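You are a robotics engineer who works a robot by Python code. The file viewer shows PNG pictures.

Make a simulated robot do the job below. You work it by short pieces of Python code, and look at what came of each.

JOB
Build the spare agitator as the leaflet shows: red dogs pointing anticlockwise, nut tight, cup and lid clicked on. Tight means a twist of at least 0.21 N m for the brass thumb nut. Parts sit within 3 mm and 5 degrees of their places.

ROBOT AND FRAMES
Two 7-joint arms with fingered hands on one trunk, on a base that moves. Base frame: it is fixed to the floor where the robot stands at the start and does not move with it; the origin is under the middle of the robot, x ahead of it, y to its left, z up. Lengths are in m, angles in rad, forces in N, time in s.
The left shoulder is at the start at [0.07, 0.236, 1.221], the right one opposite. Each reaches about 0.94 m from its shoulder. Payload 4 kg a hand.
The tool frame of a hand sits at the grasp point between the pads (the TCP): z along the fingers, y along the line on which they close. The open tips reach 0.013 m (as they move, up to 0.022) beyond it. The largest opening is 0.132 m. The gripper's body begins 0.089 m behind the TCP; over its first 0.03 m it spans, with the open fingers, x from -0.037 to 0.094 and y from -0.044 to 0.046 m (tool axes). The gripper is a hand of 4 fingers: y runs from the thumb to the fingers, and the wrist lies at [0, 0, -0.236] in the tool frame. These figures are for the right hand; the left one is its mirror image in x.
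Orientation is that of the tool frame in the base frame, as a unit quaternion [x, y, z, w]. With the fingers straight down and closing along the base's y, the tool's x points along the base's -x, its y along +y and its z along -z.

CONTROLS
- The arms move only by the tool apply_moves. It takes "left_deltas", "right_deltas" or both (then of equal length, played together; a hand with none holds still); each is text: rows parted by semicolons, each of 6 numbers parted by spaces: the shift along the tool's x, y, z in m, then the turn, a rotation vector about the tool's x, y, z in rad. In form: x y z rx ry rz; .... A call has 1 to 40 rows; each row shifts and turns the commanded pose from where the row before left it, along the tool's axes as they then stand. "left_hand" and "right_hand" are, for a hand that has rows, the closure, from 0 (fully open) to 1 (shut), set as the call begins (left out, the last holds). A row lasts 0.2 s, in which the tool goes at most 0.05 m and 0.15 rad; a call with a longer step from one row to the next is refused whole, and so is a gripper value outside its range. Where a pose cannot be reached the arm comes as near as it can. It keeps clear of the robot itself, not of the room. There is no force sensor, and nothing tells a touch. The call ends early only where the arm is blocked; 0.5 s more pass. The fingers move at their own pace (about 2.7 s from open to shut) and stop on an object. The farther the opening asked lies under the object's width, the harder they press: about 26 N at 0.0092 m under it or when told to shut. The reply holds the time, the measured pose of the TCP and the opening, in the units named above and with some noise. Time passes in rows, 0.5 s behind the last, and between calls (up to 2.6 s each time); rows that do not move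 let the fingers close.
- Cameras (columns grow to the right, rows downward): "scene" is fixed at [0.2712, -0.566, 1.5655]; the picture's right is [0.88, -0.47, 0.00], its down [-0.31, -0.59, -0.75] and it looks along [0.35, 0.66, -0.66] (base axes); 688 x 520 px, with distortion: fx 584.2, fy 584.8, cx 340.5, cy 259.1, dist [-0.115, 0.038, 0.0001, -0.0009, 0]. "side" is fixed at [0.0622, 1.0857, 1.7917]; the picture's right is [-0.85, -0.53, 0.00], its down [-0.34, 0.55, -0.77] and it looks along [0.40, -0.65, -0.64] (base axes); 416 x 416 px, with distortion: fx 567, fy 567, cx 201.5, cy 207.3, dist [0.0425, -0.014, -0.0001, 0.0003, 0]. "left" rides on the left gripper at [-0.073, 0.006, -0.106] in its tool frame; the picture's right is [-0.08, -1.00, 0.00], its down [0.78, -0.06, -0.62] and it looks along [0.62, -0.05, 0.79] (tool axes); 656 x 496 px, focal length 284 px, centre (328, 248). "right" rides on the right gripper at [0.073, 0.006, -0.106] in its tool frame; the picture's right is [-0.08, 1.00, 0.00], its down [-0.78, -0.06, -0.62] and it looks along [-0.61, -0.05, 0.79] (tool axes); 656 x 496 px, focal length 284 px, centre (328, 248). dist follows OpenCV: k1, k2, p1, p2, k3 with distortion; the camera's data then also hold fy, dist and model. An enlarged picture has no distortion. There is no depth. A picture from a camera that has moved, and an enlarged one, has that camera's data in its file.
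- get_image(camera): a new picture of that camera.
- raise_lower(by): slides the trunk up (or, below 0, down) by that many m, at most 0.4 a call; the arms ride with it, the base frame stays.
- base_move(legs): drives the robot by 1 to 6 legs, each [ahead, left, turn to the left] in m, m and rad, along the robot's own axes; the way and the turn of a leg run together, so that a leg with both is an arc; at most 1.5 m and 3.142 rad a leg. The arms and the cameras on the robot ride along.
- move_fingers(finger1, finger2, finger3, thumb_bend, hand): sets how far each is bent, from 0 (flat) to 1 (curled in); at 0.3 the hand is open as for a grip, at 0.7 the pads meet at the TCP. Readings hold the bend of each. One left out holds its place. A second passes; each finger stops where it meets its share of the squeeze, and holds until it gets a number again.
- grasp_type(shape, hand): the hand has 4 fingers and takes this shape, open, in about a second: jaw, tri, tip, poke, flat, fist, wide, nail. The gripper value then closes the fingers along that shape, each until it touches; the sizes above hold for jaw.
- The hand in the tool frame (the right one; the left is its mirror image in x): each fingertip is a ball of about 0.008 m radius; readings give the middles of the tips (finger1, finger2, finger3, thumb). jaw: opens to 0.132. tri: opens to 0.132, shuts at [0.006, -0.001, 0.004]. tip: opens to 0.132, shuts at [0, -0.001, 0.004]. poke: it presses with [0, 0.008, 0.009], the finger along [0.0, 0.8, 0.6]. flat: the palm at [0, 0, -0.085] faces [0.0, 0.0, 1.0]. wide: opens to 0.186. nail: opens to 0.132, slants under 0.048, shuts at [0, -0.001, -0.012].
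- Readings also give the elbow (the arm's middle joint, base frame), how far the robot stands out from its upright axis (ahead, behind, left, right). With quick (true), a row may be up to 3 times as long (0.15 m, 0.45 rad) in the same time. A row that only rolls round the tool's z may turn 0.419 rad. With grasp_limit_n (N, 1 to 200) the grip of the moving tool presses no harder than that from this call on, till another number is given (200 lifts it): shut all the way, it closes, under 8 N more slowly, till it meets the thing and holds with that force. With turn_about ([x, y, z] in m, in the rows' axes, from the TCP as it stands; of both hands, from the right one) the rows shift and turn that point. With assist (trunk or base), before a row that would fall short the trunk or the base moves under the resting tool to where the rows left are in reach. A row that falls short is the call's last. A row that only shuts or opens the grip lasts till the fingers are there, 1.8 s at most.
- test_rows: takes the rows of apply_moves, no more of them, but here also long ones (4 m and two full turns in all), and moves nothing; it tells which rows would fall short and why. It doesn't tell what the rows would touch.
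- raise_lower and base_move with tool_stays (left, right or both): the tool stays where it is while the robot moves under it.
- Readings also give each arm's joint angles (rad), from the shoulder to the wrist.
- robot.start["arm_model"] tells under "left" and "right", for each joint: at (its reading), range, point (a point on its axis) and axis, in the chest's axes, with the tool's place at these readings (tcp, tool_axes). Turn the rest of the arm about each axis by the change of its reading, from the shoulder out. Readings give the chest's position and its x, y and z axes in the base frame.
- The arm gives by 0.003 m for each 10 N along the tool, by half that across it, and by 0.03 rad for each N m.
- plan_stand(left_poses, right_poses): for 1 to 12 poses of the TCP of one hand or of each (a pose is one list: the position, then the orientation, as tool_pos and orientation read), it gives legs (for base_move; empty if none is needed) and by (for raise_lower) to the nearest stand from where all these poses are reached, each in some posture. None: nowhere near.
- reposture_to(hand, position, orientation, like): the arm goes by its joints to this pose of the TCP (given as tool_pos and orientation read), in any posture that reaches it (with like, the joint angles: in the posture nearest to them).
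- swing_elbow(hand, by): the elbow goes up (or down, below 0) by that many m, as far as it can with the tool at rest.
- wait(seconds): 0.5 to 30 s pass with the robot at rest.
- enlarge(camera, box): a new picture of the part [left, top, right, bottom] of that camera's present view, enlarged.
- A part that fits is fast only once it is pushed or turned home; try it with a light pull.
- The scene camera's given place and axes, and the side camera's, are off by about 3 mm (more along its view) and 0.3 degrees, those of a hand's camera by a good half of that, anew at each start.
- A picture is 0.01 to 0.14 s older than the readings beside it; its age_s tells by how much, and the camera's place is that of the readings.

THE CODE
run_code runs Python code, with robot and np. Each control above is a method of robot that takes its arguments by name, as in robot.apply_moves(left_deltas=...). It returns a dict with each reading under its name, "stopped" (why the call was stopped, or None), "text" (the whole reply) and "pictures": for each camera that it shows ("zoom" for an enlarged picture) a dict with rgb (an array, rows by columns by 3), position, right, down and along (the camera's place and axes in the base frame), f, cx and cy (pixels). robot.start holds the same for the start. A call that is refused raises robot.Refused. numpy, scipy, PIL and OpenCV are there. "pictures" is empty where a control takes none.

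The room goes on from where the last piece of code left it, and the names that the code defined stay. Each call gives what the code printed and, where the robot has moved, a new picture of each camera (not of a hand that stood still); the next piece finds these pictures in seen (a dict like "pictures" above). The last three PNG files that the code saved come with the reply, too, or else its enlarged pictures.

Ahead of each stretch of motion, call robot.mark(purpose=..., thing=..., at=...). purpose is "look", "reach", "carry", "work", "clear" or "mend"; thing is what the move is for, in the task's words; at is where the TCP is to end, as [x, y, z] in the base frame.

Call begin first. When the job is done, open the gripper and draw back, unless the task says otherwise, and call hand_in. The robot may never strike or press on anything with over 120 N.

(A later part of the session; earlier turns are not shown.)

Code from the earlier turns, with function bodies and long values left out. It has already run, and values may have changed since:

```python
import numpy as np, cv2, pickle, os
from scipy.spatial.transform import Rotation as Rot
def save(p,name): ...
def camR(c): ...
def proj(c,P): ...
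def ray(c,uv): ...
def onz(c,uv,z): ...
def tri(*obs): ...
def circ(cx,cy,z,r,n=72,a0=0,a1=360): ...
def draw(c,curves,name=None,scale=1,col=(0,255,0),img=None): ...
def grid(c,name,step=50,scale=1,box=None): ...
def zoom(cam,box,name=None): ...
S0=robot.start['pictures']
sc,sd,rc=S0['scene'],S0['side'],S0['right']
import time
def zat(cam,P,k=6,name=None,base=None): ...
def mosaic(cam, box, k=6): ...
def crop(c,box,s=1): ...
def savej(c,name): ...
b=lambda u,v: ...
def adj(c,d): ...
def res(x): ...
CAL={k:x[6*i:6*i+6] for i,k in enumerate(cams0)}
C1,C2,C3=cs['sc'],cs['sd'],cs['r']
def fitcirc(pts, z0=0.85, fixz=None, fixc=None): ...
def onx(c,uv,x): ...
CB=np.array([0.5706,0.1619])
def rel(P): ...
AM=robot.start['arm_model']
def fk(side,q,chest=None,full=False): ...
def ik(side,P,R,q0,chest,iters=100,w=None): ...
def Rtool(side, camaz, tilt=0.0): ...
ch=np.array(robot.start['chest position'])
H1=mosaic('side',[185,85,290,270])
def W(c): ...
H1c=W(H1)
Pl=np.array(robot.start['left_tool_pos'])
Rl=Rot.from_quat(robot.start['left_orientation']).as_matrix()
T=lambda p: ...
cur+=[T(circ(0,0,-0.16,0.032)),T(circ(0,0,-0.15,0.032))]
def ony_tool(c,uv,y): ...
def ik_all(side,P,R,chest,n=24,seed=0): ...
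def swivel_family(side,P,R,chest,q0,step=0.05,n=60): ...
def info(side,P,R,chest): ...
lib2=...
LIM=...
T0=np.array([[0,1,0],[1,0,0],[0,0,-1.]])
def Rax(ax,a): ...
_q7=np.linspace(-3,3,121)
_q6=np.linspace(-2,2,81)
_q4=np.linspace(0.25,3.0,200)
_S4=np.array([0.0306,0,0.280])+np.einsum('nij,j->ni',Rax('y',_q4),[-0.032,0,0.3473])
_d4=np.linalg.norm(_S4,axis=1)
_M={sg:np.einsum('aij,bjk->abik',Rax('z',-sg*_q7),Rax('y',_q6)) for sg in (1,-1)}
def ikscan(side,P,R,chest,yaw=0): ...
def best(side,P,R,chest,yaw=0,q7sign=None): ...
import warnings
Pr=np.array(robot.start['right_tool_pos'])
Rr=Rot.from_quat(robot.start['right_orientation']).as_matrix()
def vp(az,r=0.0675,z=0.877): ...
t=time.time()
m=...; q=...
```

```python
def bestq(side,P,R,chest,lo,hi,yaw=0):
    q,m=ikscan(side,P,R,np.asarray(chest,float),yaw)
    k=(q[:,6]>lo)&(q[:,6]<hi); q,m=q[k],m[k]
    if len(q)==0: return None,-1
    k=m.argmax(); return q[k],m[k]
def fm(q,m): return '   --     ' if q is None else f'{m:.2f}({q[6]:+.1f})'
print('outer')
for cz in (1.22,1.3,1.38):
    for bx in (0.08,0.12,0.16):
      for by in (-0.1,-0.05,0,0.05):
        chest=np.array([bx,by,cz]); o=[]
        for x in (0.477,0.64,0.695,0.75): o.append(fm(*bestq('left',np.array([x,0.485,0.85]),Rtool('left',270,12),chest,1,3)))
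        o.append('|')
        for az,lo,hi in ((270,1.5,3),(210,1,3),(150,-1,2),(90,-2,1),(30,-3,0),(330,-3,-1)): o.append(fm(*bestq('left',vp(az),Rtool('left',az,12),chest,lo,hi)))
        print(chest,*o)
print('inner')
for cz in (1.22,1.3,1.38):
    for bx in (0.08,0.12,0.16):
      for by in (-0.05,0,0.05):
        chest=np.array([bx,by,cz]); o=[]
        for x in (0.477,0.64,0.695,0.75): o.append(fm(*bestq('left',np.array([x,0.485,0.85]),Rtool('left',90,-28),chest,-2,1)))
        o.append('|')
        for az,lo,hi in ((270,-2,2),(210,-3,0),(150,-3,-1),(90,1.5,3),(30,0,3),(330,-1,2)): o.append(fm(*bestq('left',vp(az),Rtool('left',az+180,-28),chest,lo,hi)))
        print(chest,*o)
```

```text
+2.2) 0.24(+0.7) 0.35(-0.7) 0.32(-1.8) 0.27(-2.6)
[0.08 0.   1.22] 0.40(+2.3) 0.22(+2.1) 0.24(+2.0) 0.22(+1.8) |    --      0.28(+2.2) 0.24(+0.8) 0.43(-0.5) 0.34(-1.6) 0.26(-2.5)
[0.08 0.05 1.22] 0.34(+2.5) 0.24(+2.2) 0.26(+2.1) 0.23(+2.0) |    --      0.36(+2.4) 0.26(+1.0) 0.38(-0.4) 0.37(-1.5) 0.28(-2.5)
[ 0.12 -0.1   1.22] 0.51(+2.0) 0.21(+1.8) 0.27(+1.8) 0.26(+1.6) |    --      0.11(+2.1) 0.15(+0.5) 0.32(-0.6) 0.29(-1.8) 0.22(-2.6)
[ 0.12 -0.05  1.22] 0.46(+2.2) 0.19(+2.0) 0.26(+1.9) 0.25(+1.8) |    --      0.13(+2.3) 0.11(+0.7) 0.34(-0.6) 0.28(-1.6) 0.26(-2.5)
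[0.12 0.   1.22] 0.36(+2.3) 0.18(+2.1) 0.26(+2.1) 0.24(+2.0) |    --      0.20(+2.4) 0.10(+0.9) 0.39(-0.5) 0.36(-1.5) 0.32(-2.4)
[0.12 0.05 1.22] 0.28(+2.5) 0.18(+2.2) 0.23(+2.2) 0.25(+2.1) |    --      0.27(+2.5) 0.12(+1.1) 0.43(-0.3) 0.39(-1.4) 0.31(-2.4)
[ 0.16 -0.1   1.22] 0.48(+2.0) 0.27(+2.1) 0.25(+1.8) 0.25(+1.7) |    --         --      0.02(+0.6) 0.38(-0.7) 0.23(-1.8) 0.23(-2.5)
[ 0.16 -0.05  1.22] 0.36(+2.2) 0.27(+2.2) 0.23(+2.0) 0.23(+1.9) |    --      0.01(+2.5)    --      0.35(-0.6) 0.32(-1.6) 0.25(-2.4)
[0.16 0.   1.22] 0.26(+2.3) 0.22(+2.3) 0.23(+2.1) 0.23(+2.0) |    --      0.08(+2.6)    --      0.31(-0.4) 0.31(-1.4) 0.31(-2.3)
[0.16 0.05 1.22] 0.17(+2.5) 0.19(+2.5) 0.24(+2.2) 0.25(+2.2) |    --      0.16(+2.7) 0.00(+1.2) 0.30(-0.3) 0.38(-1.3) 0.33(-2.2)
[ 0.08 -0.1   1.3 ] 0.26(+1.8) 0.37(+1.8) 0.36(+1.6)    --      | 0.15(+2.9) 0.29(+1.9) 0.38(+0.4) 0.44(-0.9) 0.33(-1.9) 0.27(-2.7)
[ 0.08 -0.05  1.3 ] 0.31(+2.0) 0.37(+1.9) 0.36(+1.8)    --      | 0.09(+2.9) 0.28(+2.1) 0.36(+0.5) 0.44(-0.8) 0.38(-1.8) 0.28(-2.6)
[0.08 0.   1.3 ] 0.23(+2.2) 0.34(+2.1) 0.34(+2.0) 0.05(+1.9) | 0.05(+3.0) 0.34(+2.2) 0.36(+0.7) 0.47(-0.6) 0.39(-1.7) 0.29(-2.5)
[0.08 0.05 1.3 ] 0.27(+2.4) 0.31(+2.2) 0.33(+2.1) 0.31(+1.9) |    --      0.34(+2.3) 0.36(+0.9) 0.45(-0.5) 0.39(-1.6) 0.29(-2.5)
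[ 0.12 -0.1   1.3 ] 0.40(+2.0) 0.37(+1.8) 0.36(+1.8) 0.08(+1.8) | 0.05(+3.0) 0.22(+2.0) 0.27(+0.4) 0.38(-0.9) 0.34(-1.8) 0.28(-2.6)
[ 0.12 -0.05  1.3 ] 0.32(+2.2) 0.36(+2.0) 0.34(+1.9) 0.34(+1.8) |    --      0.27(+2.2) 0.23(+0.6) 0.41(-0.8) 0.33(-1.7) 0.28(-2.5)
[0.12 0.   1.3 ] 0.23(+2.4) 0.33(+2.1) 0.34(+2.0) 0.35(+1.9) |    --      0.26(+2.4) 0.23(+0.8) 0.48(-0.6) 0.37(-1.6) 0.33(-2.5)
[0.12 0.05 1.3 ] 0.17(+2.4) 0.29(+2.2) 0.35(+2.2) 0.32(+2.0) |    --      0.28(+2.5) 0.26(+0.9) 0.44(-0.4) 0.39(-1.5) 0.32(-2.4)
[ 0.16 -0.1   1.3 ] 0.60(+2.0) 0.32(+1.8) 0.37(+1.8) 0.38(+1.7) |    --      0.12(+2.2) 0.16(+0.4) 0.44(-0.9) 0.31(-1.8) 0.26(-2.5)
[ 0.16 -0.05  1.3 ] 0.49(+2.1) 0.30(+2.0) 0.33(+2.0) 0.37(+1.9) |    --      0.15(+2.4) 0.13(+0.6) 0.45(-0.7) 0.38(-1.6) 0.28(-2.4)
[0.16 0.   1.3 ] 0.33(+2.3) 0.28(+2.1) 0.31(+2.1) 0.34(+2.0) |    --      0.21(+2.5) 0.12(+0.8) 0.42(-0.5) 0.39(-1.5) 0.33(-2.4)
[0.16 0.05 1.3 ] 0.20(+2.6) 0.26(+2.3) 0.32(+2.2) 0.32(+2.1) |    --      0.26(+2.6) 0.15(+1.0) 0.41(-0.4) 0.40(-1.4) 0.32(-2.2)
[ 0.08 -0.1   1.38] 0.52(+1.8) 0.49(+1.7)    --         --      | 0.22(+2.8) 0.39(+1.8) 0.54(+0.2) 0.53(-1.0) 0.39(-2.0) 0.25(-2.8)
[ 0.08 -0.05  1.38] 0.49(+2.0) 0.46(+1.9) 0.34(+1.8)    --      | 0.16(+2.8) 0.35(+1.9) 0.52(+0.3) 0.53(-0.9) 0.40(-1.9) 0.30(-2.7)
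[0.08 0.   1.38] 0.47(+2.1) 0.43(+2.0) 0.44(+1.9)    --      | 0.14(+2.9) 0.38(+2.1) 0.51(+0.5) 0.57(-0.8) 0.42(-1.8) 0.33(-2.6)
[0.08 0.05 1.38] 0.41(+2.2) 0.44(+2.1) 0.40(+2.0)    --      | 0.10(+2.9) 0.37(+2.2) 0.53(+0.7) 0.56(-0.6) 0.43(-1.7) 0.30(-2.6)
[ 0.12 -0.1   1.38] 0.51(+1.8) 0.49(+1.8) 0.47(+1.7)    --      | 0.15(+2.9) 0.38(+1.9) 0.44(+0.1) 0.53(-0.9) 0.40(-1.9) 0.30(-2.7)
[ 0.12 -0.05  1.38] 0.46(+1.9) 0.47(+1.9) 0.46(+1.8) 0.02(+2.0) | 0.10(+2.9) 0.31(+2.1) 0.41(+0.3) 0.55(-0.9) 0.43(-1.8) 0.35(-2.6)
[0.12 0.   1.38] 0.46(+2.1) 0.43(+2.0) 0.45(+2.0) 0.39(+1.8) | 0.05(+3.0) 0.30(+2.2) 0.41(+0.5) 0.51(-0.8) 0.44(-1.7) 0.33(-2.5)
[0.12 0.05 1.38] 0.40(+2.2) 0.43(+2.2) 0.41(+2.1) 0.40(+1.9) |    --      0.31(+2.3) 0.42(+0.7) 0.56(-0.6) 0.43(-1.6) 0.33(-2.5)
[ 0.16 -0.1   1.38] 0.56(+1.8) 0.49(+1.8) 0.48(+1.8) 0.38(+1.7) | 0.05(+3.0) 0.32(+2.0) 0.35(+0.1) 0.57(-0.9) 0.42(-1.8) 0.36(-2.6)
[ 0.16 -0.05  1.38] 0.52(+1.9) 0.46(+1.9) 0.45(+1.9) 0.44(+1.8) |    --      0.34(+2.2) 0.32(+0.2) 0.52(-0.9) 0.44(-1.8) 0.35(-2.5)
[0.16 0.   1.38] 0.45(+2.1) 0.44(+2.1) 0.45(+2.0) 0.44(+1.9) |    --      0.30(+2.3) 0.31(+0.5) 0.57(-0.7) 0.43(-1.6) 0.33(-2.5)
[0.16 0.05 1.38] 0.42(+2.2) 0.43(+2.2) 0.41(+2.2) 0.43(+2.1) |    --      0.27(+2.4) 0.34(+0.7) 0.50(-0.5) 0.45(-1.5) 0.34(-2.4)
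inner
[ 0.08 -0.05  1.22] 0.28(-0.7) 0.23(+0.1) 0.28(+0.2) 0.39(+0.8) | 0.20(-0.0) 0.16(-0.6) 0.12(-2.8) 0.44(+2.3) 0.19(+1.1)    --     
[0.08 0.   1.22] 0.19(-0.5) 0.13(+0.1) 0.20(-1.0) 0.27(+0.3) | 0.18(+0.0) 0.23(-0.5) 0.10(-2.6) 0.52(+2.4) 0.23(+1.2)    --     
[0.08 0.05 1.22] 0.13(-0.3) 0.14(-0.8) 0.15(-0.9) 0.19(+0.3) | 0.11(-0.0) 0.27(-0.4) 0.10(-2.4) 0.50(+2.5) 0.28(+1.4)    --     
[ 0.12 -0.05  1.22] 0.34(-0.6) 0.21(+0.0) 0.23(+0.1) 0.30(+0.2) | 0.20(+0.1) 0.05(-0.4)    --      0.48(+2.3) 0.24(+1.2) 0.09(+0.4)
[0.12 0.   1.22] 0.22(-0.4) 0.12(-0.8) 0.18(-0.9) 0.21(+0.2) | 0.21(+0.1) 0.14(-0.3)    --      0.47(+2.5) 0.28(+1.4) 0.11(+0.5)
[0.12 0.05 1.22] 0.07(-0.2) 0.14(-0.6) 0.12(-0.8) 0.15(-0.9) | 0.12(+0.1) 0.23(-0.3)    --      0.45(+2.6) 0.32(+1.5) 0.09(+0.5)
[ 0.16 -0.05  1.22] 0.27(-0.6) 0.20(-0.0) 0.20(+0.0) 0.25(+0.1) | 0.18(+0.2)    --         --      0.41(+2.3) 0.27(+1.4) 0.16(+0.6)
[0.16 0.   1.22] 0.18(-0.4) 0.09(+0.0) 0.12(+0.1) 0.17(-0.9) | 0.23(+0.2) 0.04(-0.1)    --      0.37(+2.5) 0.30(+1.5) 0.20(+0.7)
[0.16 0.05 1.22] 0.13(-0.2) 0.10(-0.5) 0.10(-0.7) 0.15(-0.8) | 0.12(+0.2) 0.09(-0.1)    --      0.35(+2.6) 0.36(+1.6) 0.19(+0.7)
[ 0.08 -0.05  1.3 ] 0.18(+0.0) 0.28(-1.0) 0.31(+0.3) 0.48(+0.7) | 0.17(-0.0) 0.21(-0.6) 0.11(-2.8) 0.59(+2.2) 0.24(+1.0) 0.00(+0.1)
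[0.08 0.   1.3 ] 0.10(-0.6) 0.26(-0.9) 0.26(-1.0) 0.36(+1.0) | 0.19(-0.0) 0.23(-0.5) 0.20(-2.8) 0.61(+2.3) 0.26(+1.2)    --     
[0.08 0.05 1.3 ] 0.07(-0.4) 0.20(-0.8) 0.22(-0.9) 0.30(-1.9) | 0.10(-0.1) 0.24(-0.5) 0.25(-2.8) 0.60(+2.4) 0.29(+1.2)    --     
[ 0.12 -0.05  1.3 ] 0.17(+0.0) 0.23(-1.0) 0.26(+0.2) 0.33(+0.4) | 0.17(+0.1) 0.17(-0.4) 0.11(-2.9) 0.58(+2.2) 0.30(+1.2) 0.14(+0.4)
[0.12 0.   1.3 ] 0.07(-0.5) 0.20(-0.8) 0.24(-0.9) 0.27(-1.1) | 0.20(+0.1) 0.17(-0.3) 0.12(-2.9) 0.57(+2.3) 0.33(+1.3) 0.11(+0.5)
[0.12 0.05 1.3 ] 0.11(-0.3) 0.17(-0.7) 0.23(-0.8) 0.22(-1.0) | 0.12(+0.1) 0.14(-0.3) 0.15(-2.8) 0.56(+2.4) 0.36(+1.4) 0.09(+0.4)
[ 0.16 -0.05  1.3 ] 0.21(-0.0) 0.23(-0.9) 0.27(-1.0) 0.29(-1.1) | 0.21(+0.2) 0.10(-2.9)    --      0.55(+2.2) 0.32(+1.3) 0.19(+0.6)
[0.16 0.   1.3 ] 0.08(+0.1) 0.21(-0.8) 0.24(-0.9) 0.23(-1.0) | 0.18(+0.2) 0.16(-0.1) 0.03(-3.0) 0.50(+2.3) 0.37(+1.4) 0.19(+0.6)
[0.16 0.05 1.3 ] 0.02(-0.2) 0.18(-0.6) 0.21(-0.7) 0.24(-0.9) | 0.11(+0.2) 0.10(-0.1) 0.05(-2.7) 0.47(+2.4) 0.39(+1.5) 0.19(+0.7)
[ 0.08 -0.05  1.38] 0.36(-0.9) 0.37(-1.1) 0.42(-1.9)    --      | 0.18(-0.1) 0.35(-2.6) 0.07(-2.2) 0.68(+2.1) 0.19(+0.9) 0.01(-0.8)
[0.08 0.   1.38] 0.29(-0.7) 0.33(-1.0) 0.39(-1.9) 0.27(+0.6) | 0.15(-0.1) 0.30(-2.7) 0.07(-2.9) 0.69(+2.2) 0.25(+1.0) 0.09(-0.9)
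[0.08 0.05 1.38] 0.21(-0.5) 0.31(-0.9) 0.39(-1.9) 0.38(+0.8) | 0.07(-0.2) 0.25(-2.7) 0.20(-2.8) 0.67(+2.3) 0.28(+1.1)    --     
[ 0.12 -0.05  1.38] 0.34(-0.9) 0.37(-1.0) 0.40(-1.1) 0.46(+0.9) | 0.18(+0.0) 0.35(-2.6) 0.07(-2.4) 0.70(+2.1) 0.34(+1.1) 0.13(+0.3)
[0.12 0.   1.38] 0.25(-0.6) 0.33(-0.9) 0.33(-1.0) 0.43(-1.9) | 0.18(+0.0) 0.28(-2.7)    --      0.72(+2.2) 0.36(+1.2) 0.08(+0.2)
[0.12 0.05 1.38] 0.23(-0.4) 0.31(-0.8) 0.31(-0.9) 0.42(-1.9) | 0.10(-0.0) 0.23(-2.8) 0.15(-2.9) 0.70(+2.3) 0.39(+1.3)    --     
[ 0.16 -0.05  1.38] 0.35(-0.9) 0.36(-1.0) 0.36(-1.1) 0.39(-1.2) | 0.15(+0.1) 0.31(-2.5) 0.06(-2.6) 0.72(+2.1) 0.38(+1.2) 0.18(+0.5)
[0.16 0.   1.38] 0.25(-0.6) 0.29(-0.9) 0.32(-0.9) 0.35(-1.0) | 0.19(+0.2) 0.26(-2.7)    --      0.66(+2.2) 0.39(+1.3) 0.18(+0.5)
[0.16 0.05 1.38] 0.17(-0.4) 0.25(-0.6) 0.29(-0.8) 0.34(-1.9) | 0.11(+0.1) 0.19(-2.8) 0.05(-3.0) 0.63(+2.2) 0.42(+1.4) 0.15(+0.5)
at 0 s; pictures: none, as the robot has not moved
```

```python
def azs(side,P,chest,tilt=0,step=30):
    return ' '.join(('  . ' if m<0 else f'{m:4.2f}') for m in [best(side,np.array(P),Rtool(side,az,tilt),chest)[1] for az in range(0,360,step)])
print(' '*26,' '.join(f'{a:4d}' for a in range(0,360,30)))
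for side,items in (('left',dict(post=(*CB,1.04),posthi=(*CB,1.17),yel=(0.7555,0.2035,0.835),blue=(0.748,0.02,0.83),grey=(0.7085,-0.122,0.83),dog4=(0.49,-0.165,0.835),cup=(0.569,-0.083,0.89))),('right',dict(post=(*CB,1.04),posthi=(*CB,1.17),blue=(0.748,0.02,0.83),grey=(0.7085,-0.122,0.83),dog1=(0.49,-0.03,0.835),dog4=(0.49,-0.165,0.835),cup=(0.569,-0.083,0.89)))):
  for k,P in items.items():
    for cz in (1.22,1.34,1.45):
        print(f'{side:6s}{k:8s}{cz:5.2f}       ',azs(side,P,(0.11,-0.04,cz)))
```

```text
0   30   60   90  120  150  180  210  240  270  300  330
left  post     1.22        0.22 0.31 0.21 0.31 0.22 0.30 0.23 0.29 0.25 0.13 0.15 0.30
left  post     1.34        0.28 0.33 0.26 0.34 0.25 0.35 0.25 0.34 0.26 0.15 0.15 0.31
left  post     1.45        0.39 0.33 0.38 0.34 0.37 0.34 0.36 0.35 0.35 0.20 0.10 0.32
left  posthi   1.22        0.20 0.23 0.19 0.24 0.19 0.24 0.18 0.24 0.18 0.23 0.05 0.22
left  posthi   1.34        0.21 0.29 0.23 0.28 0.24 0.27 0.25 0.26 0.26 0.15 0.15 0.30
left  posthi   1.45        0.30 0.29 0.29 0.30 0.27 0.32 0.26 0.33 0.25 0.10 0.15 0.28
left  yel      1.22        0.34 0.35 0.33 0.36 0.33 0.36 0.33 0.36 0.33 0.36 0.20 0.20
left  yel      1.34        0.43 0.42 0.44 0.43 0.44 0.43 0.44 0.43 0.44 0.43 0.43 0.43
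left  yel      1.45        0.49 0.49 0.40 0.40 0.49 0.49 0.49 0.49 0.49 0.49 0.49 0.49
left  blue     1.22        0.37 0.35 0.37 0.35 0.36 0.35 0.36 0.36 0.36 0.36 0.10 0.34
left  blue     1.34        0.31 0.31 0.33 0.33 0.33 0.33 0.33 0.33 0.33 0.33 0.33 0.33
left  blue     1.45          .    .    .    .    .    .    .    .    .    .    .    . 
left  grey     1.22        0.10 0.10 0.10 0.10 0.10 0.10 0.10 0.10 0.10 0.10 0.09 0.10
left  grey     1.34        0.09 0.09 0.09 0.09 0.09 0.09 0.09 0.09 0.09 0.09 0.09 0.09
left  grey     1.45          .    .    .    .    .    .    .    .    .    .    .    . 
left  dog4     1.22        0.20 0.21 0.20 0.21 0.20 0.21 0.20 0.21 0.15 0.15 0.20 0.21
left  dog4     1.34        0.21 0.20 0.21 0.20 0.21 0.20 0.20 0.21 0.20 0.19 0.21 0.20
left  dog4     1.45        0.23 0.23 0.23 0.23 0.23 0.23 0.23 0.23 0.23 0.23 0.23 0.23
left  cup      1.22        0.41 0.39 0.41 0.39 0.40 0.38 0.40 0.38 0.30 0.18 0.41 0.39
left  cup      1.34        0.37 0.38 0.37 0.38 0.38 0.38 0.38 0.37 0.39 0.10 0.36 0.38
left  cup      1.45        0.37 0.37 0.37 0.36 0.37 0.36 0.37 0.36 0.37 0.25 0.28 0.37
right post     1.22          .    .    .    .    .    .    .    .    .    .    .    . 
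right post     1.34          .    .    .    .    .    .    .    .    .    .    .    . 
right post     1.45          .    .    .    .    .    .    .    .    .    .    .    . 
right posthi   1.22          .    .    .    .    .    .    .    .    .    .    .    . 
right posthi   1.34          .    .    .    .    .    .    .    .    .    .    .    . 
right posthi   1.45          .    .    .    .    .    .    .    .    .    .    .    . 
right blue     1.22        0.05 0.08 0.08 0.09 0.08 0.09 0.09 0.09 0.08 0.08 0.08 0.08
right blue     1.34        0.07 0.07 0.07 0.07 0.07 0.07 0.07 0.07 0.07 0.07 0.07 0.07
right blue     1.45          .    .    .    .    .    .    .    .    .    .    .    . 
right grey     1.22        0.39 0.38 0.12 0.30 0.40 0.36 0.40 0.36 0.40 0.37 0.39 0.37
right grey     1.34        0.44 0.35 0.28 0.42 0.44 0.42 0.44 0.42 0.44 0.42 0.44 0.42
right grey     1.45        0.37 0.39 0.39 0.39 0.39 0.39 0.39 0.39 0.39 0.39 0.39 0.30
right dog1     1.22        0.41 0.46 0.42 0.25 0.15 0.45 0.41 0.45 0.40 0.46 0.41 0.46
right dog1     1.34        0.40 0.42 0.41 0.14 0.30 0.43 0.39 0.44 0.39 0.43 0.40 0.43
right dog1     1.45        0.46 0.45 0.39 0.39 0.45 0.46 0.45 0.46 0.46 0.46 0.46 0.46
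right dog4     1.22        0.31 0.30 0.31 0.00 0.30 0.32 0.31 0.30 0.31 0.29 0.31 0.30
right dog4     1.34        0.43 0.37 0.30 0.13 0.40 0.39 0.41 0.39 0.42 0.38 0.43 0.37
right dog4     1.45        0.50 0.50 0.44 0.44 0.51 0.50 0.51 0.51 0.51 0.51 0.50 0.52
right cup      1.22        0.40 0.41 0.41 0.07 0.35 0.44 0.39 0.44 0.39 0.43 0.40 0.42
right cup      1.34        0.42 0.41 0.35 0.05 0.43 0.39 0.44 0.39 0.43 0.39 0.43 0.40
right cup      1.45        0.46 0.44 0.31 0.31 0.46 0.44 0.47 0.44 0.47 0.44 0.47 0.44
at 0 s; pictures: none, as the robot has not moved
```

```python
lib3=r'''
from scipy.spatial.transform import Slerp
CMD={}; LOG=[]; LAST={}
def rd(r,side='left'):
    return np.array(r[side+'_tool_pos'],float),Rot.from_quat(r[side+'_orientation']).as_matrix()
def quat(R): return Rot.from_matrix(R).as_quat().tolist()
def rv(R): return Rot.from_matrix(R).as_rotvec()
def note(r,side='left',show=True):
    LAST.clear(); LAST.update({k:v for k,v in r.items() if k!='pictures'})
    P,R=rd(r,side); c=CMD.get(side,(P,R))
    LOG.append(dict(side=side,cmd=(c[0].copy(),c[1].copy()),r=dict(LAST)))
    if show:
        print('t',r['time_s'],'stopped',r['stopped'],'pos',P,'err mm',((P-c[0])*1000).round(1),'mrad',(rv(R@c[1].T)*1000).round(0),'grip',r[side+'_grip_width'],'q',np.round(r[side+'_joint angles'],2),'chest',r['chest position'])
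    return r
def dense(P0,R0,wps,blend=0.04):
    # wps: (P,R) or (P,R,blend); turns between neighbours must be under 180 deg
    Ps=[P0]+[np.asarray(w[0],float) for w in wps]; Rs=[R0]+[w[1] for w in wps]
    bl=[0]+[(w[2] if len(w)>2 else blend) for w in wps]; n=len(Ps)-1
    L=[max(np.linalg.norm(Ps[i+1]-Ps[i]),0.15*np.linalg.norm(rv(Rs[i].T@Rs[i+1])),1e-9) for i in range(n)]
    def lerp(A,B,t): return (A[0]+(B[0]-A[0])*t, A[1]@Rot.from_rotvec(rv(A[1].T@B[1])*t).as_matrix())
    out=[(P0,R0)]
    for i in range(n):
        A,B=(Ps[i],Rs[i]),(Ps[i+1],Rs[i+1])
        a=min(bl[i]/L[i],0.5) if i>0 else 0; b_=1-(min(bl[i+1]/L[i],0.5) if i<n-1 else 0)
        for t in np.linspace(a,b_,25)[1:]: out.append(lerp(A,B,t))
        if i<n-1 and bl[i+1]>0:
            X=lerp(A,B,b_); Y=lerp(B,(Ps[i+2],Rs[i+2]),min(bl[i+1]/L[i+1],0.5))
            for t in np.linspace(0,1,15)[1:]: out.append(lerp(lerp(X,B,t),lerp(B,Y,t),t))
    return out,lerp
def plan(P0,R0,wps,v=0.04,w=0.135,blend=0.04,n=None,ease=True,vf=None):
    D,lerp=dense(P0,R0,wps,blend)
    ds=[max(np.linalg.norm(D[i+1][0]-D[i][0])/(v if vf is None else vf(D[i][0])),np.linalg.norm(rv(D[i][1].T@D[i+1][1]))/w,1e-9) for i in range(len(D)-1)]
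    s=np.r_[0,np.cumsum(ds)]; tot=s[-1]
    for N in range(max(1,n or 1),400):
        k=np.arange(N); wt=np.minimum(1,np.minimum(k+0.8,N-k-0.4)/2.2) if ease and N>2 else np.ones(N)
        if (wt/wt.sum()*tot).max()<=1.0001: break
    ss=np.cumsum(wt)/wt.sum()*tot; poses=[]
    for x in ss:
        i=min(np.searchsorted(s,x,side='right')-1,len(D)-2); poses.append(lerp(D[i],D[i+1],min((x-s[i])/(s[i+1]-s[i]),1)))
    return poses
def torows(P0,R0,poses):
    rows=[];P,R=P0,R0
    for Pn,Rn in poses:
        rows.append(np.r_[R.T@(Pn-P),rv(R.T@Rn)]); P,R=Pn,Rn
    return rows
def txt(rows): return '; '.join(' '.join(f'{x:.6f}' for x in r) for r in rows)
def test(wps,side='left',**k):
    P0,R0=CMD[side]; poses=plan(P0,R0,wps,**k); N=len(poses)
    if N>40: poses=[poses[int(round(i))] for i in np.linspace(0,N-1,40)]
    r=robot.test_rows(**{side+'_deltas':txt(torows(P0,R0,poses))}); print(N,'rows;',r['text'][:900]); return r
def play(poses,side='left',hand=None,pad=0,show=True,**kw):
    poses=list(poses)+[poses[-1]]*pad
    nch=int(np.ceil(len(poses)/40)); sz=int(np.ceil(len(poses)/nch))
    for i in range(0,len(poses),sz):
        ch_=poses[i:i+sz]; a={side+'_deltas':txt(torows(*CMD[side],ch_))}
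        if hand is not None: a[side+'_hand']=float(hand)
        r=robot.apply_moves(**a,**kw); CMD[side]=(ch_[-1][0].copy(),ch_[-1][1].copy()); note(r,side,show)
        if r['stopped']: print('STOPPED:',r['text'][:1500]); raise RuntimeError('stopped')
    return r
def go(wps,side='left',hand=None,pad=0,show=True,kw={},**k):
    return play(plan(*CMD[side],wps,**k),side,hand,pad,show,**kw)
def grip(c,side='left',n=1,**kw):
    return play([CMD[side]]*n,side,c,**kw)
def shift(d,side='left',rot=None,about=None,**k):
    P,R=CMD[side]; d=np.asarray(d,float)
    if rot is not None:
        Q=Rot.from_rotvec(rot).as_matrix(); R=Q@R
        if about is not None: P=about+Q@(P-about)
    return go([(P+d,R)],side,**k)
'''
open('lib3.py','w').write(lib3); exec(lib3)
def segdist(a,b,c,d):
    t=np.linspace(0,1,40)[:,None]; A=a+(b-a)*t; u=d-c; s=np.clip((A-c)@u/(u@u),0,1)[:,None]
    return np.linalg.norm(A-(c+s*u),axis=1).min()
def viewclear(side,q,chest,cam,targets):
    P,R,pts,ax=fk(side,q,chest,True); segs=[(pts[1],pts[3],0.065),(pts[3],pts[4],0.055),(pts[4],pts[5],0.05),(pts[5],P-0.09*R[:,2],0.05)]
    return np.array([min(segdist(a,b_,np.asarray(cam),np.asarray(t))-r for a,b_,r in segs) for t in targets])
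tg=[(0.477,0.5,0.86),(*CB,0.85),(*CB,1.15),(0.49,-0.165,0.83),(0.7085,-0.122,0.82)]
print('table edge',onz(C3,[(300,62),(1000,20)],0.80))
for Pp in [(0.30,-0.55,0.92),(0.30,-0.5,0.85),(0.30,-0.6,0.88),(0.28,-0.45,0.8)]:
  for az in (180,):
    chest=np.array([0.11,-0.05,1.36]); q,m=ikscan('right',np.array(Pp),Rtool('right',az,0),chest)
    k=np.argsort(-m)[:1]
    for i in k: print(Pp,az,q[i].round(2),round(m[i],2),fk('right',q[i],chest,True)[2][3].round(2),viewclear('right',q[i],chest,sc['position'],tg).round(2))
```

```text
table edge [[ 0.4327 -0.1091  0.8   ]
 [ 0.4385  0.1572  0.8   ]]
(0.3, -0.55, 0.92) 180 [ 1.45  2.   -2.    2.23 -1.1  -0.28  0.15] 0.28 [ 0.06 -0.61  1.36] [0.08 0.13 0.14 0.12 0.15]
(0.3, -0.5, 0.85) 180 [ 1.12  1.75 -2.04  2.21 -0.73 -0.42  0.25] 0.31 [ 0.14 -0.63  1.36] [0.08 0.11 0.14 0.1  0.14]
(0.3, -0.6, 0.88) 180 [ 1.33  1.93 -2.03  2.02 -0.9  -0.2   0.  ] 0.49 [ 0.08 -0.62  1.37] [0.08 0.13 0.14 0.13 0.17]
(0.28, -0.45, 0.8) 180 [ 1.05  1.55 -2.21  2.19 -0.49 -0.57  0.3 ] 0.33 [ 0.2  -0.63  1.33] [0.08 0.1  0.13 0.08 0.12]
at 0 s; pictures: none, as the robot has not moved
```

```python
chest=np.array([0.11,-0.05,1.36])
for q in ([-0.1,0.4,0,1.0,0,-0.6,0.8],[0.1,0.6,-0.8,1.3,-0.4,-0.6,0.8],[0.3,0.8,-1.2,1.4,-0.2,-0.4,0.8],[0.7,1.0,-1.7,1.8,-0.6,-0.3,0.8]):
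    P,R,pts,ax=fk('right',np.array(q),chest,True); print(q,P.round(2),R[:,2].round(2),'elbow',pts[3].round(2),'wrist',pts[5].round(2),viewclear('right',np.array(q),chest,sc['position'],tg).round(2))
# joint-space path check from the present posture
q0=np.array(robot.start['right_joint angles']); q1=np.array([0.7,1.0,-1.7,1.8,-0.6,-0.3,0.8])
for t in np.linspace(0,1,6): print(fk('right',q0+(q1-q0)*t,np.array([0,0,1.22]))[0])
for z in (0.85,0.95,1.0):
    q,m=ikscan('left',np.array([0.477,0.47,z]),Rtool('left',270,12),chest); k=q[:,6]>1; print(z,np.c_[q[k],m[k]].round(2))
for az in (210,270,150):
    q,m=ikscan('left',vp(az),Rtool('left',az,12),chest); k=(q[:,6]>-0.5)&(m>0.03); print(az,np.c_[q[k],m[k]].round(2)[::2])
```

```text
[-0.1, 0.4, 0, 1.0, 0, -0.6, 0.8] [ 0.51 -0.59  0.6 ] [ 0.31 -0.36 -0.88] elbow [ 0.18 -0.42  1.04] wrist [ 0.44 -0.51  0.81] [0.08 0.13 0.14 0.13 0.19]
[0.1, 0.6, -0.8, 1.3, -0.4, -0.6, 0.8] [ 0.53 -0.3   0.61] [ 0.27  0.11 -0.96] elbow [ 0.23 -0.46  1.06] wrist [ 0.46 -0.32  0.84] [0.08 0.12 0.14 0.08 0.17]
[0.3, 0.8, -1.2, 1.4, -0.2, -0.4, 0.8] [ 0.56 -0.31  0.65] [ 0.41  0.2  -0.89] elbow [ 0.27 -0.52  1.11] wrist [ 0.46 -0.35  0.86] [0.08 0.11 0.14 0.08 0.15]
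[0.7, 1.0, -1.7, 1.8, -0.6, -0.3, 0.8] [ 0.4  -0.27  0.72] [-0.04  0.32 -0.95] elbow [ 0.31 -0.56  1.19] wrist [ 0.41 -0.34  0.94] [0.07 0.08 0.13 0.04 0.1 ]
[0.4046 0.0063 1.1707]
[0.4549 0.0113 1.0732]
[ 0.4797 -0.0006  0.9555]
[ 0.4686 -0.0394  0.8228]
[ 0.4081 -0.111   0.6885]
[ 0.2904 -0.2157  0.5785]
0.85 [[ 0.1   1.2  -0.41  1.73 -1.39 -0.62  1.8   0.08]
 [ 0.29  1.29 -0.69  1.75 -1.29 -0.54  1.85  0.18]
 [ 0.6   1.34 -1.09  1.76 -1.2  -0.47  1.9   0.27]
 [ 1.03  1.36 -1.61  1.78 -1.11 -0.41  1.95  0.36]
 [ 1.41  1.34 -2.08  1.79 -1.02 -0.36  2.    0.45]
 [ 1.67  1.28 -2.4   1.8  -0.94 -0.31  2.05  0.16]
 [ 1.75  0.15  2.53  1.85  0.37 -0.12  2.85  0.04]
 [ 1.7   0.1   2.46  1.85  0.46 -0.14  2.9   0.1 ]
 [ 1.65  0.04  2.4   1.84  0.54 -0.16  2.95  0.05]
 [ 1.6  -0.02  2.32  1.83  0.62 -0.18  3.    0.  ]
 [-1.15  2.23  0.06  1.84 -0.52 -0.15  2.3   0.  ]
 [-1.15  2.3  -0.01  1.85 -0.44 -0.13  2.35  0.  ]]
0.95 [[ 1.32  1.47 -1.64  1.95 -1.38 -0.33  2.05  0.09]
 [ 2.13  0.24  2.55  2.04  0.19  0.01  2.65  0.01]
 [ 2.07  0.16  2.48  2.04  0.31 -0.    2.7   0.09]
 [ 2.    0.09  2.4   2.04  0.43 -0.02  2.75  0.16]
 [ 1.93  0.01  2.32  2.03  0.55 -0.04  2.8   0.2 ]
 [ 1.85 -0.06  2.23  2.02  0.68 -0.07  2.85  0.15]
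 [ 1.76 -0.12  2.13  2.01  0.81 -0.1   2.9   0.1 ]
 [ 1.65 -0.18  2.01  2.    0.94 -0.14  2.95  0.05]
 [ 1.54 -0.22  1.88  1.99  1.08 -0.19  3.    0.  ]
 [-0.9   1.77  0.44  1.97 -1.2  -0.24  2.1   0.26]
 [-0.74  1.9   0.18  1.99 -1.05 -0.18  2.15  0.41]
 [-0.71  2.02  0.04  2.   -0.91 -0.13  2.2   0.45]
 [-0.71  2.13 -0.06  2.02 -0.78 -0.09  2.25  0.43]
 [-0.73  2.24 -0.14  2.02 -0.65 -0.06  2.3   0.32]
 [-0.75  2.35 -0.21  2.03 -0.53 -0.04  2.35  0.22]
 [-0.78  2.45 -0.27  2.04 -0.41 -0.02  2.4   0.12]
 [-0.82  2.54 -0.33  2.04 -0.29 -0.    2.45  0.02]]
1.0 [[ 2.28  1.47 -2.51  2.02 -1.44 -0.22  2.1   0.03]
 [ 2.29  0.22  2.52  2.11  0.15  0.09  2.6   0.05]
 [ 2.22  0.14  2.44  2.11  0.29  0.08  2.65  0.13]
 [ 2.14  0.05  2.35  2.1   0.44  0.06  2.7   0.22]
 [ 2.05 -0.03  2.26  2.1   0.58  0.04  2.75  0.25]
 [ 1.95 -0.1   2.15  2.09  0.73  0.01  2.8   0.2 ]
 [ 1.83 -0.16  2.03  2.08  0.89 -0.02  2.85  0.15]
 [ 1.7  -0.22  1.88  2.06  1.06 -0.07  2.9   0.1 ]
 [ 1.54 -0.25  1.71  2.04  1.24 -0.14  2.95  0.05]
 [-0.86  1.67  0.63  2.02 -1.44 -0.22  2.1   0.03]
 [-0.5   1.86  0.11  2.05 -1.21 -0.13  2.15  0.25]
 [-0.48  2.02 -0.04  2.06 -1.03 -0.06  2.2   0.44]
 [-0.5   2.16 -0.13  2.08 -0.86 -0.02  2.25  0.41]
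 [-0.54  2.28 -0.21  2.09 -0.71  0.02  2.3   0.28]
 [-0.58  2.4  -0.28  2.1  -0.56  0.05  2.35  0.16]
 [-0.62  2.52 -0.35  2.1  -0.41  0.07  2.4   0.05]]
210 [[-0.18  0.1  -0.21  2.13 -0.38 -1.79 -0.45  0.21]
 [-0.18  0.01 -0.11  2.12 -0.61 -1.81 -0.35  0.2 ]
 [-0.17 -0.09 -0.01  2.11 -0.85 -1.83 -0.25  0.17]
 [-0.15 -0.22  0.1   2.09 -1.1  -1.87 -0.15  0.13]
 [ 1.23  0.65 -1.78  2.06 -1.41 -0.63  1.95  0.06]
 [ 1.56  0.51 -2.21  2.09 -1.1  -0.5   2.05  0.35]
 [ 1.75  0.33 -2.49  2.11 -0.84 -0.42  2.15  0.08]]
270 [[ 1.4   0.36 -1.91  1.65 -1.39 -0.24  2.9   0.08]]
150 [[ 0.55  1.01 -0.94  2.09 -1.31 -0.63  0.25  0.16]
 [ 1.11  1.08 -1.66  2.12 -1.02 -0.52  0.35  0.39]
 [ 1.57  0.98 -2.25  2.14 -0.77 -0.45  0.45  0.32]]
at 0 s; pictures: none, as the robot has not moved
```

```python
def branchA(side,P,R,chest,lo=-3,hi=3):
    q,m=ikscan(side,np.asarray(P),R,np.asarray(chest,float))
    k=(q[:,6]>lo)&(q[:,6]<hi)&(q[:,1]<1.5)&(q[:,2]<0)&(q[:,4]<0.2)&(q[:,5]>-1.3); q,m=q[k],m[k]
    if len(q)==0: return None,-1
    k=m.argmax(); return q[k],m[k]
VX=[0.4772,0.5319,0.5866,0.6409,0.6956,0.7504]
for bx,by in ((0.11,-0.05),(0.09,-0.06),(0.09,-0.03)):
  for cz in (1.3,1.36,1.41,1.45):
    chest=(bx,by,cz)
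    for z in (0.85,0.96):
        o=[fm(*branchA('left',(x,0.485,z),Rtool('left',270,12),chest,1,3)) for x in VX]+['|']
        for az,lo,hi in ((270,1.5,3),(210,1,3),(150,-1,2),(90,-2,1),(30,-3,0),(330,-3,-1)): o.append(fm(*branchA('left',vp(az,z=max(z,0.877)),Rtool('left',az,12),chest,lo,hi)))
        print(chest,z,*o)
```

```text
(0.11, -0.05, 1.3) 0.85 0.26(+2.0) 0.32(+2.0) 0.30(+2.0) 0.34(+2.0) 0.36(+1.9) 0.33(+1.7) |    --      0.29(+2.2) 0.27(+0.5) 0.44(-0.8) 0.36(-1.8) 0.32(-2.5)
(0.11, -0.05, 1.3) 0.96    --      0.05(+2.1) 0.12(+2.0) 0.17(+2.0) 0.22(+1.9) 0.23(+1.8) |    --      0.17(+2.2) 0.14(+0.7) 0.37(-0.6) 0.30(-1.7) 0.28(-2.5)
(0.11, -0.05, 1.36) 0.85 0.45(+2.0) 0.44(+2.0) 0.44(+2.0) 0.45(+1.9) 0.43(+1.8)    --      | 0.08(+2.9) 0.35(+2.1) 0.39(+0.4) 0.49(-0.8) 0.42(-1.8) 0.33(-2.6)
(0.11, -0.05, 1.36) 0.96    --      0.15(+2.0) 0.25(+2.0) 0.28(+2.0) 0.27(+1.9) 0.28(+1.8) |    --      0.25(+2.2) 0.22(+0.6) 0.41(-0.7) 0.32(-1.7) 0.28(-2.5)
(0.11, -0.05, 1.41) 0.85 0.56(+1.9) 0.53(+1.9) 0.53(+1.9) 0.52(+1.9) 0.49(+1.8)    --      | 0.15(+2.9) 0.37(+1.9) 0.51(+0.2) 0.59(-0.9) 0.44(-1.8) 0.33(-2.6)
(0.11, -0.05, 1.41) 0.96 0.26(+2.0) 0.32(+2.0) 0.30(+2.0) 0.34(+2.0) 0.36(+1.9) 0.33(+1.7) | 0.05(+3.0) 0.29(+2.1) 0.32(+0.5) 0.44(-0.8) 0.37(-1.8) 0.29(-2.5)
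(0.11, -0.05, 1.45) 0.85 0.63(+1.9) 0.59(+1.9) 0.59(+1.9) 0.57(+1.8) 0.27(+1.9)    --      | 0.22(+2.8) 0.46(+1.8) 0.61(+0.1) 0.65(-0.9) 0.45(-1.9) 0.30(-2.7)
(0.11, -0.05, 1.45) 0.96 0.37(+2.0) 0.37(+2.0) 0.41(+2.0) 0.41(+1.9) 0.39(+1.8) 0.11(+1.8) | 0.10(+2.9) 0.31(+2.1) 0.41(+0.4) 0.51(-0.9) 0.42(-1.8) 0.32(-2.6)
(0.09, -0.06, 1.3) 0.85 0.28(+2.0) 0.31(+2.0) 0.33(+2.0) 0.34(+1.9) 0.35(+1.8)    --      | 0.05(+3.0) 0.27(+2.1) 0.33(+0.5) 0.42(-0.8) 0.38(-1.8) 0.27(-2.6)
(0.09, -0.06, 1.3) 0.96    --      0.11(+2.0) 0.14(+2.0) 0.20(+1.9) 0.21(+1.8) 0.13(+1.6) |    --      0.23(+2.2) 0.20(+0.7) 0.37(-0.7) 0.31(-1.8) 0.24(-2.6)
(0.09, -0.06, 1.36) 0.85 0.42(+1.9) 0.42(+1.9) 0.45(+1.9) 0.45(+1.9) 0.42(+1.7)    --      | 0.14(+2.9) 0.35(+2.0) 0.44(+0.4) 0.54(-0.9) 0.40(-1.8) 0.30(-2.7)
(0.09, -0.06, 1.36) 0.96 0.08(+2.0) 0.18(+2.0) 0.26(+2.0) 0.29(+1.9) 0.30(+1.8) 0.02(+1.8) | 0.05(+3.0) 0.31(+2.1) 0.29(+0.5) 0.45(-0.8) 0.33(-1.8) 0.29(-2.6)
(0.09, -0.06, 1.41) 0.85 0.54(+1.9) 0.52(+1.9) 0.52(+1.9) 0.51(+1.8) 0.19(+1.9)    --      | 0.20(+2.8) 0.41(+1.9) 0.56(+0.2) 0.56(-0.9) 0.42(-1.9) 0.29(-2.7)
(0.09, -0.06, 1.41) 0.96 0.28(+2.0) 0.31(+2.0) 0.33(+2.0) 0.34(+1.9) 0.35(+1.8)    --      | 0.10(+2.9) 0.27(+2.0) 0.38(+0.4) 0.47(-0.8) 0.35(-1.8) 0.31(-2.6)
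(0.09, -0.06, 1.45) 0.85 0.64(+1.9) 0.61(+1.9) 0.58(+1.8) 0.55(+1.8)    --         --      | 0.26(+2.7) 0.45(+1.7) 0.67(+0.1) 0.62(-1.0) 0.45(-2.0) 0.25(-2.8)
(0.09, -0.06, 1.45) 0.96 0.38(+2.0) 0.39(+2.0) 0.40(+1.9) 0.41(+1.9) 0.41(+1.8)    --      | 0.15(+2.9) 0.38(+2.0) 0.47(+0.3) 0.52(-0.9) 0.39(-1.8) 0.30(-2.7)
(0.09, -0.03, 1.3) 0.85 0.25(+2.1) 0.31(+2.1) 0.30(+2.0) 0.34(+2.0) 0.34(+1.9) 0.05(+1.9) | 0.05(+3.0) 0.34(+2.2) 0.32(+0.6) 0.49(-0.7) 0.36(-1.8) 0.27(-2.5)
(0.09, -0.03, 1.3) 0.96    --      0.10(+2.1) 0.15(+2.1) 0.21(+2.0) 0.23(+1.9) 0.19(+1.7) |    --      0.24(+2.2) 0.19(+0.8) 0.35(-0.6) 0.31(-1.7) 0.26(-2.5)
(0.09, -0.03, 1.36) 0.85 0.41(+2.0) 0.42(+2.0) 0.40(+2.0) 0.41(+1.9) 0.42(+1.8)    --      | 0.10(+2.9) 0.37(+2.1) 0.44(+0.5) 0.51(-0.8) 0.42(-1.8) 0.31(-2.6)
(0.09, -0.03, 1.36) 0.96 0.17(+2.1) 0.17(+2.1) 0.27(+2.1) 0.28(+2.0) 0.31(+1.9) 0.26(+1.7) |    --      0.28(+2.2) 0.27(+0.7) 0.39(-0.7) 0.33(-1.7) 0.30(-2.5)
(0.09, -0.03, 1.41) 0.85 0.52(+2.0) 0.51(+2.0) 0.49(+2.0) 0.49(+1.9) 0.41(+1.8)    --      | 0.18(+2.8) 0.37(+2.0) 0.56(+0.3) 0.59(-0.9) 0.43(-1.8) 0.30(-2.7)
(0.09, -0.03, 1.41) 0.96 0.25(+2.1) 0.31(+2.1) 0.30(+2.0) 0.34(+2.0) 0.34(+1.9) 0.05(+1.9) | 0.05(+3.0) 0.32(+2.1) 0.38(+0.5) 0.48(-0.8) 0.38(-1.8) 0.32(-2.6)
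(0.09, -0.03, 1.45) 0.85 0.59(+1.9) 0.57(+1.9) 0.56(+1.9) 0.54(+1.8)    --         --      | 0.25(+2.8) 0.43(+1.8) 0.66(+0.2) 0.61(-0.9) 0.45(-1.9) 0.26(-2.7)
(0.09, -0.03, 1.45) 0.96 0.34(+2.1) 0.35(+2.0) 0.41(+2.0) 0.41(+2.0) 0.40(+1.9)    --      | 0.10(+2.9) 0.33(+2.1) 0.46(+0.4) 0.54(-0.8) 0.42(-1.8) 0.33(-2.6)
at 0 s; pictures: none, as the robot has not moved
```

```python
CMD['left']=(np.array([0.3955,0.3905,1.0965]),Rtool('left',0,0)); CMD['right']=(np.array([0.4095,0.009,1.1695]),Rtool('right',180,0))
print(CMD['left'][1],CMD['right'][1])
wr=[(np.array([0.42,-0.25,1.03]),Rtool('right',180,10),0.15),(np.array([0.30,-0.45,0.82]),Rtool('right',180,10),0.15),(np.array([0.18,-0.46,0.68]),Rtool('right',180,5))]
r=test(wr,'right'); print(r.keys()); print({k:v for k,v in r.items() if k not in('text','pictures')})
```

```text
[[-1.  0. -0.]
 [-0.  1. -0.]
 [-0.  0. -1.]] [[-1.  0.  0.]
 [ 0.  1. -0.]
 [ 0.  0. -1.]]
22 rows; every row is in reach
right fingertips at the last pose, as now bent (base frame): [[0.157, -0.386, 0.673], [0.18, -0.386, 0.675], [0.203, -0.386, 0.677], [0.18, -0.535, 0.676]]
dict_keys(['stopped', 'text', 'every row is in reach', 'right fingertips at the last pose, as now bent (base frame)', 'pictures'])
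{'stopped': None, 'every row is in reach': '', 'right fingertips at the last pose, as now bent (base frame)': [[0.157, -0.386, 0.673], [0.18, -0.386, 0.675], [0.203, -0.386, 0.677], [0.18, -0.535, 0.676]]}
at 0 s; pictures: scene, side
```

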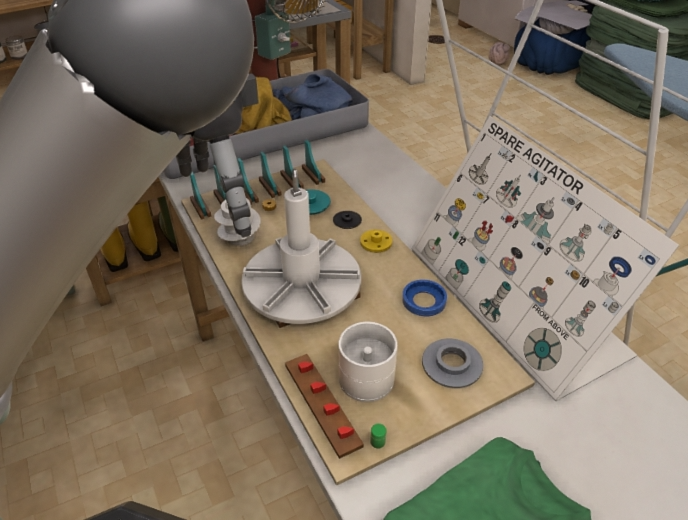

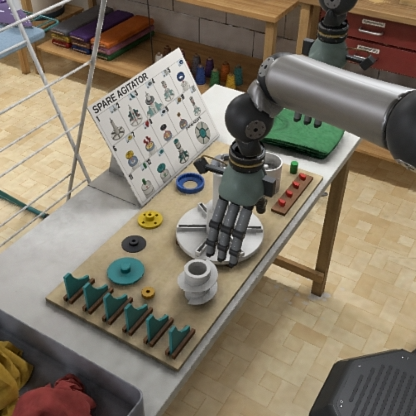

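```python
print('leg',onz(sd,(318,296),0), onz(sc,(208,338),0))
print('base outline',onz(S0['left'],[(400,104),(465,110),(498,160),(355,140),(348,205)],0.2))
robot.mark(purpose='clear',thing='right hand out of the work area',at=[0.18,-0.46,0.68])
r=go(wr,'right')
print(r['text'])
```

```text
leg [ 0.4764 -0.5041  0.    ] [0.4856 0.842  0.    ]
base outline [[ 0.2902  0.1505  0.2   ]
 [ 0.2893 -0.0637  0.2   ]
 [ 0.1373 -0.2443  0.2   ]
 [ 0.167   0.2788  0.2   ]
 [-0.0874  0.2718  0.2   ]]
t 5.5 stopped None pos [ 0.1792 -0.4592  0.6814] err mm [-0.8  0.8  1.4] mrad [ 0.  3. -4.] grip 0.1318 q [ 1.12  1.76 -2.24  2.15 -0.41 -0.44  0.07] chest [0.0013, 0.0009, 1.2216]
time_s: 5.5
left_tool_pos: [0.3966, 0.3896, 1.0966]
left_orientation: [-0.001, 1.0, 0.0, -0.001]
left_grip_width: 0.1318
left_shape: jaw
left_bend: [0.3, 0.3, 0.3, 0.3]
left_fingertips: [[-0.0238, 0.0738, 0.0056], [0.0006, 0.0749, 0.005], [0.0232, 0.0744, 0.0045], [0.0001, -0.0756, 0.0038]]
left_joint angles: [-0.082, 2.292, 0.237, 2.145, -1.216, 0.649, -2.325]
left_elbow: [0.1196, 0.4954, 1.4551]
right_tool_pos: [0.1792, -0.4592, 0.6814]
right_orientation: [0.002, 0.999, 0.0, 0.042]
right_grip_width: 0.1318
right_shape: jaw
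right_bend: [0.3, 0.3, 0.3, 0.3]
right_fingertips: [[0.0231, 0.0738, 0.0055], [0.0003, 0.0736, 0.005], [-0.0234, 0.0742, 0.0043], [0.0005, -0.0755, 0.0046]]
right_joint angles: [1.119, 1.756, -2.238, 2.152, -0.412, -0.445, 0.066]
right_elbow: [0.0277, -0.5843, 1.2209]
right joints allow a turn about the tool's z of: [2.967, -2.967]
trunk travel left (down, up): [-0.7, 0.24]
robot x, y, heading: [0.0017, -0.0003, -0.001]
stands out: [0.497, 0.288, 0.576, 0.654]
chest position: [0.0013, 0.0009, 1.2216]
chest axes: [[1.0, 0.0, -0.0014], [0.0, 1.0, 0.0004], [0.0014, -0.0004, 1.0]]
at 6 s; pictures: scene, right, side
```

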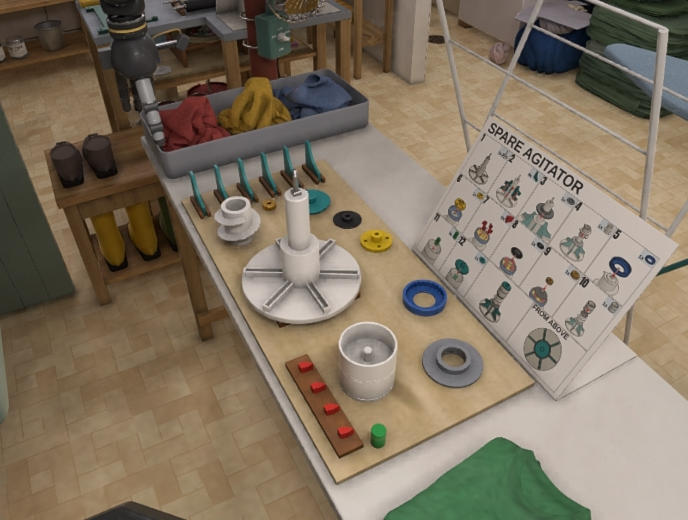

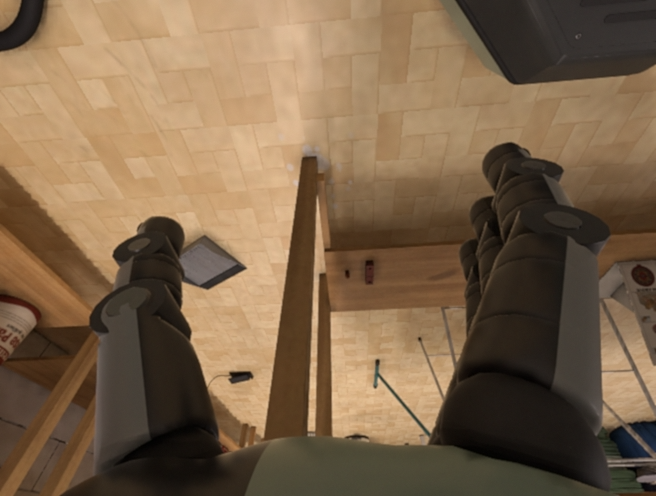

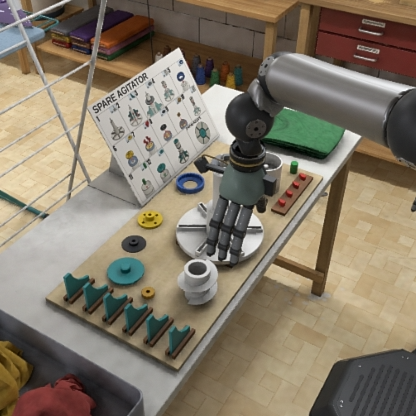

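```python
Hs=zat('scene',(0.39,0.36,1.16),k=4,name='a.png'); Hs_read=dict(LAST)
Msc2=mosaic('scene',[180,150,270,250]); save(Msc2,'b.png')
robot.mark(purpose='reach',thing='first vane',at=[0.477,0.485,0.85])
r=robot.raise_lower(by=0.23); note(r)
r=robot.base_move(legs=[[0.11,-0.05,0]]); note(r); print(r['text'])
chest=np.array(r['chest position'])
Ppre=np.array([0.477,0.46,0.99]); Rp=Rtool('left',270,12)
q1,m=branchA('left',Ppre,Rp,chest,1,3); print(q1,m)
q0=np.array(r['left_joint angles'])
for t in np.linspace(0,1,8):
    P,R,pts,ax=fk('left',q0+(q1-q0)*t,chest,True); print(P,R[:,2],pts[3])
```

```text
t 8.9 stopped None pos [0.3972 0.3887 1.3244] err mm [  1.7  -1.8 227.9] mrad [0. 2. 2.] grip 0.1318 q [-0.08  2.3   0.24  2.14 -1.22  0.66 -2.33] chest [0.0021, -0.0012, 1.4465]
t 10.8 stopped None pos [0.5077 0.3372 1.3264] err mm [112.2 -53.3 229.9] mrad [2. 2. 0.] grip 0.1318 q [-0.07  2.3   0.24  2.14 -1.22  0.66 -2.33] chest [0.114, -0.0526, 1.4476]
time_s: 10.8
left_tool_pos: [0.5077, 0.3372, 1.3264]
left_orientation: [0.0, 1.0, 0.001, -0.001]
left_grip_width: 0.1318
left_shape: jaw
left_bend: [0.3, 0.3, 0.3, 0.3]
left_fingertips: [[-0.0238, 0.0738, 0.0056], [0.0006, 0.0749, 0.005], [0.0232, 0.0744, 0.0045], [0.0001, -0.0756, 0.0038]]
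left_joint angles: [-0.073, 2.299, 0.239, 2.143, -1.22, 0.663, -2.328]
left_elbow: [0.2276, 0.4391, 1.6824]
right_tool_pos: [0.2908, -0.5118, 0.9107]
right_orientation: [0.0, 0.999, 0.0, 0.041]
right_grip_width: 0.1318
right_shape: jaw
right_bend: [0.3, 0.3, 0.3, 0.3]
right_fingertips: [[0.0231, 0.0738, 0.0055], [0.0003, 0.0736, 0.005], [-0.0234, 0.0742, 0.0043], [0.0005, -0.0755, 0.0046]]
right_joint angles: [1.079, 1.766, -2.192, 2.162, -0.419, -0.443, 0.07]
right_elbow: [0.1336, -0.6298, 1.4535]
trunk travel left (down, up): [-0.927, 0.013]
robot x, y, heading: [0.1132, -0.0481, -0.001]
stands out: [0.5, 0.288, 0.572, 0.655]
chest position: [0.114, -0.0526, 1.4476]
chest axes: [[1.0, -0.0001, -0.0034], [0.0001, 1.0, 0.0014], [0.0034, -0.0014, 1.0]]
[ 1.4561  1.4188 -1.9491  1.9098 -1.2058 -0.3614  2.05  ] 0.26029023813997254
[0.5057 0.3354 1.3286] [ 0.0025  0.0009 -1.    ] [0.2278 0.4351 1.6827]
[0.4979 0.4108 1.3014] [ 0.0925 -0.0137 -0.9956] [0.1829 0.4684 1.6462]
[0.4821 0.4608 1.2512] [ 0.135  -0.0291 -0.9904] [0.1545 0.495  1.5982]
[0.4687 0.4817 1.1864] [ 0.1365 -0.0446 -0.9896] [0.1453 0.5141 1.5459]
[0.4623 0.4787 1.119 ] [ 0.1073 -0.0477 -0.9931] [0.1552 0.5256 1.4967]
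[0.4624 0.4639 1.0598] [ 0.0615 -0.0177 -0.9979] [0.1812 0.5298 1.4576]
[0.4677 0.4527 1.0159] [ 0.0191  0.0651 -0.9977] [0.2184 0.5276 1.4338]
[0.4784 0.4595 0.9922] [ 0.0028  0.2093 -0.9779] [0.2604 0.5201 1.4283]
at 11 s; pictures: scene, right, left, side, a.png, b.png
```

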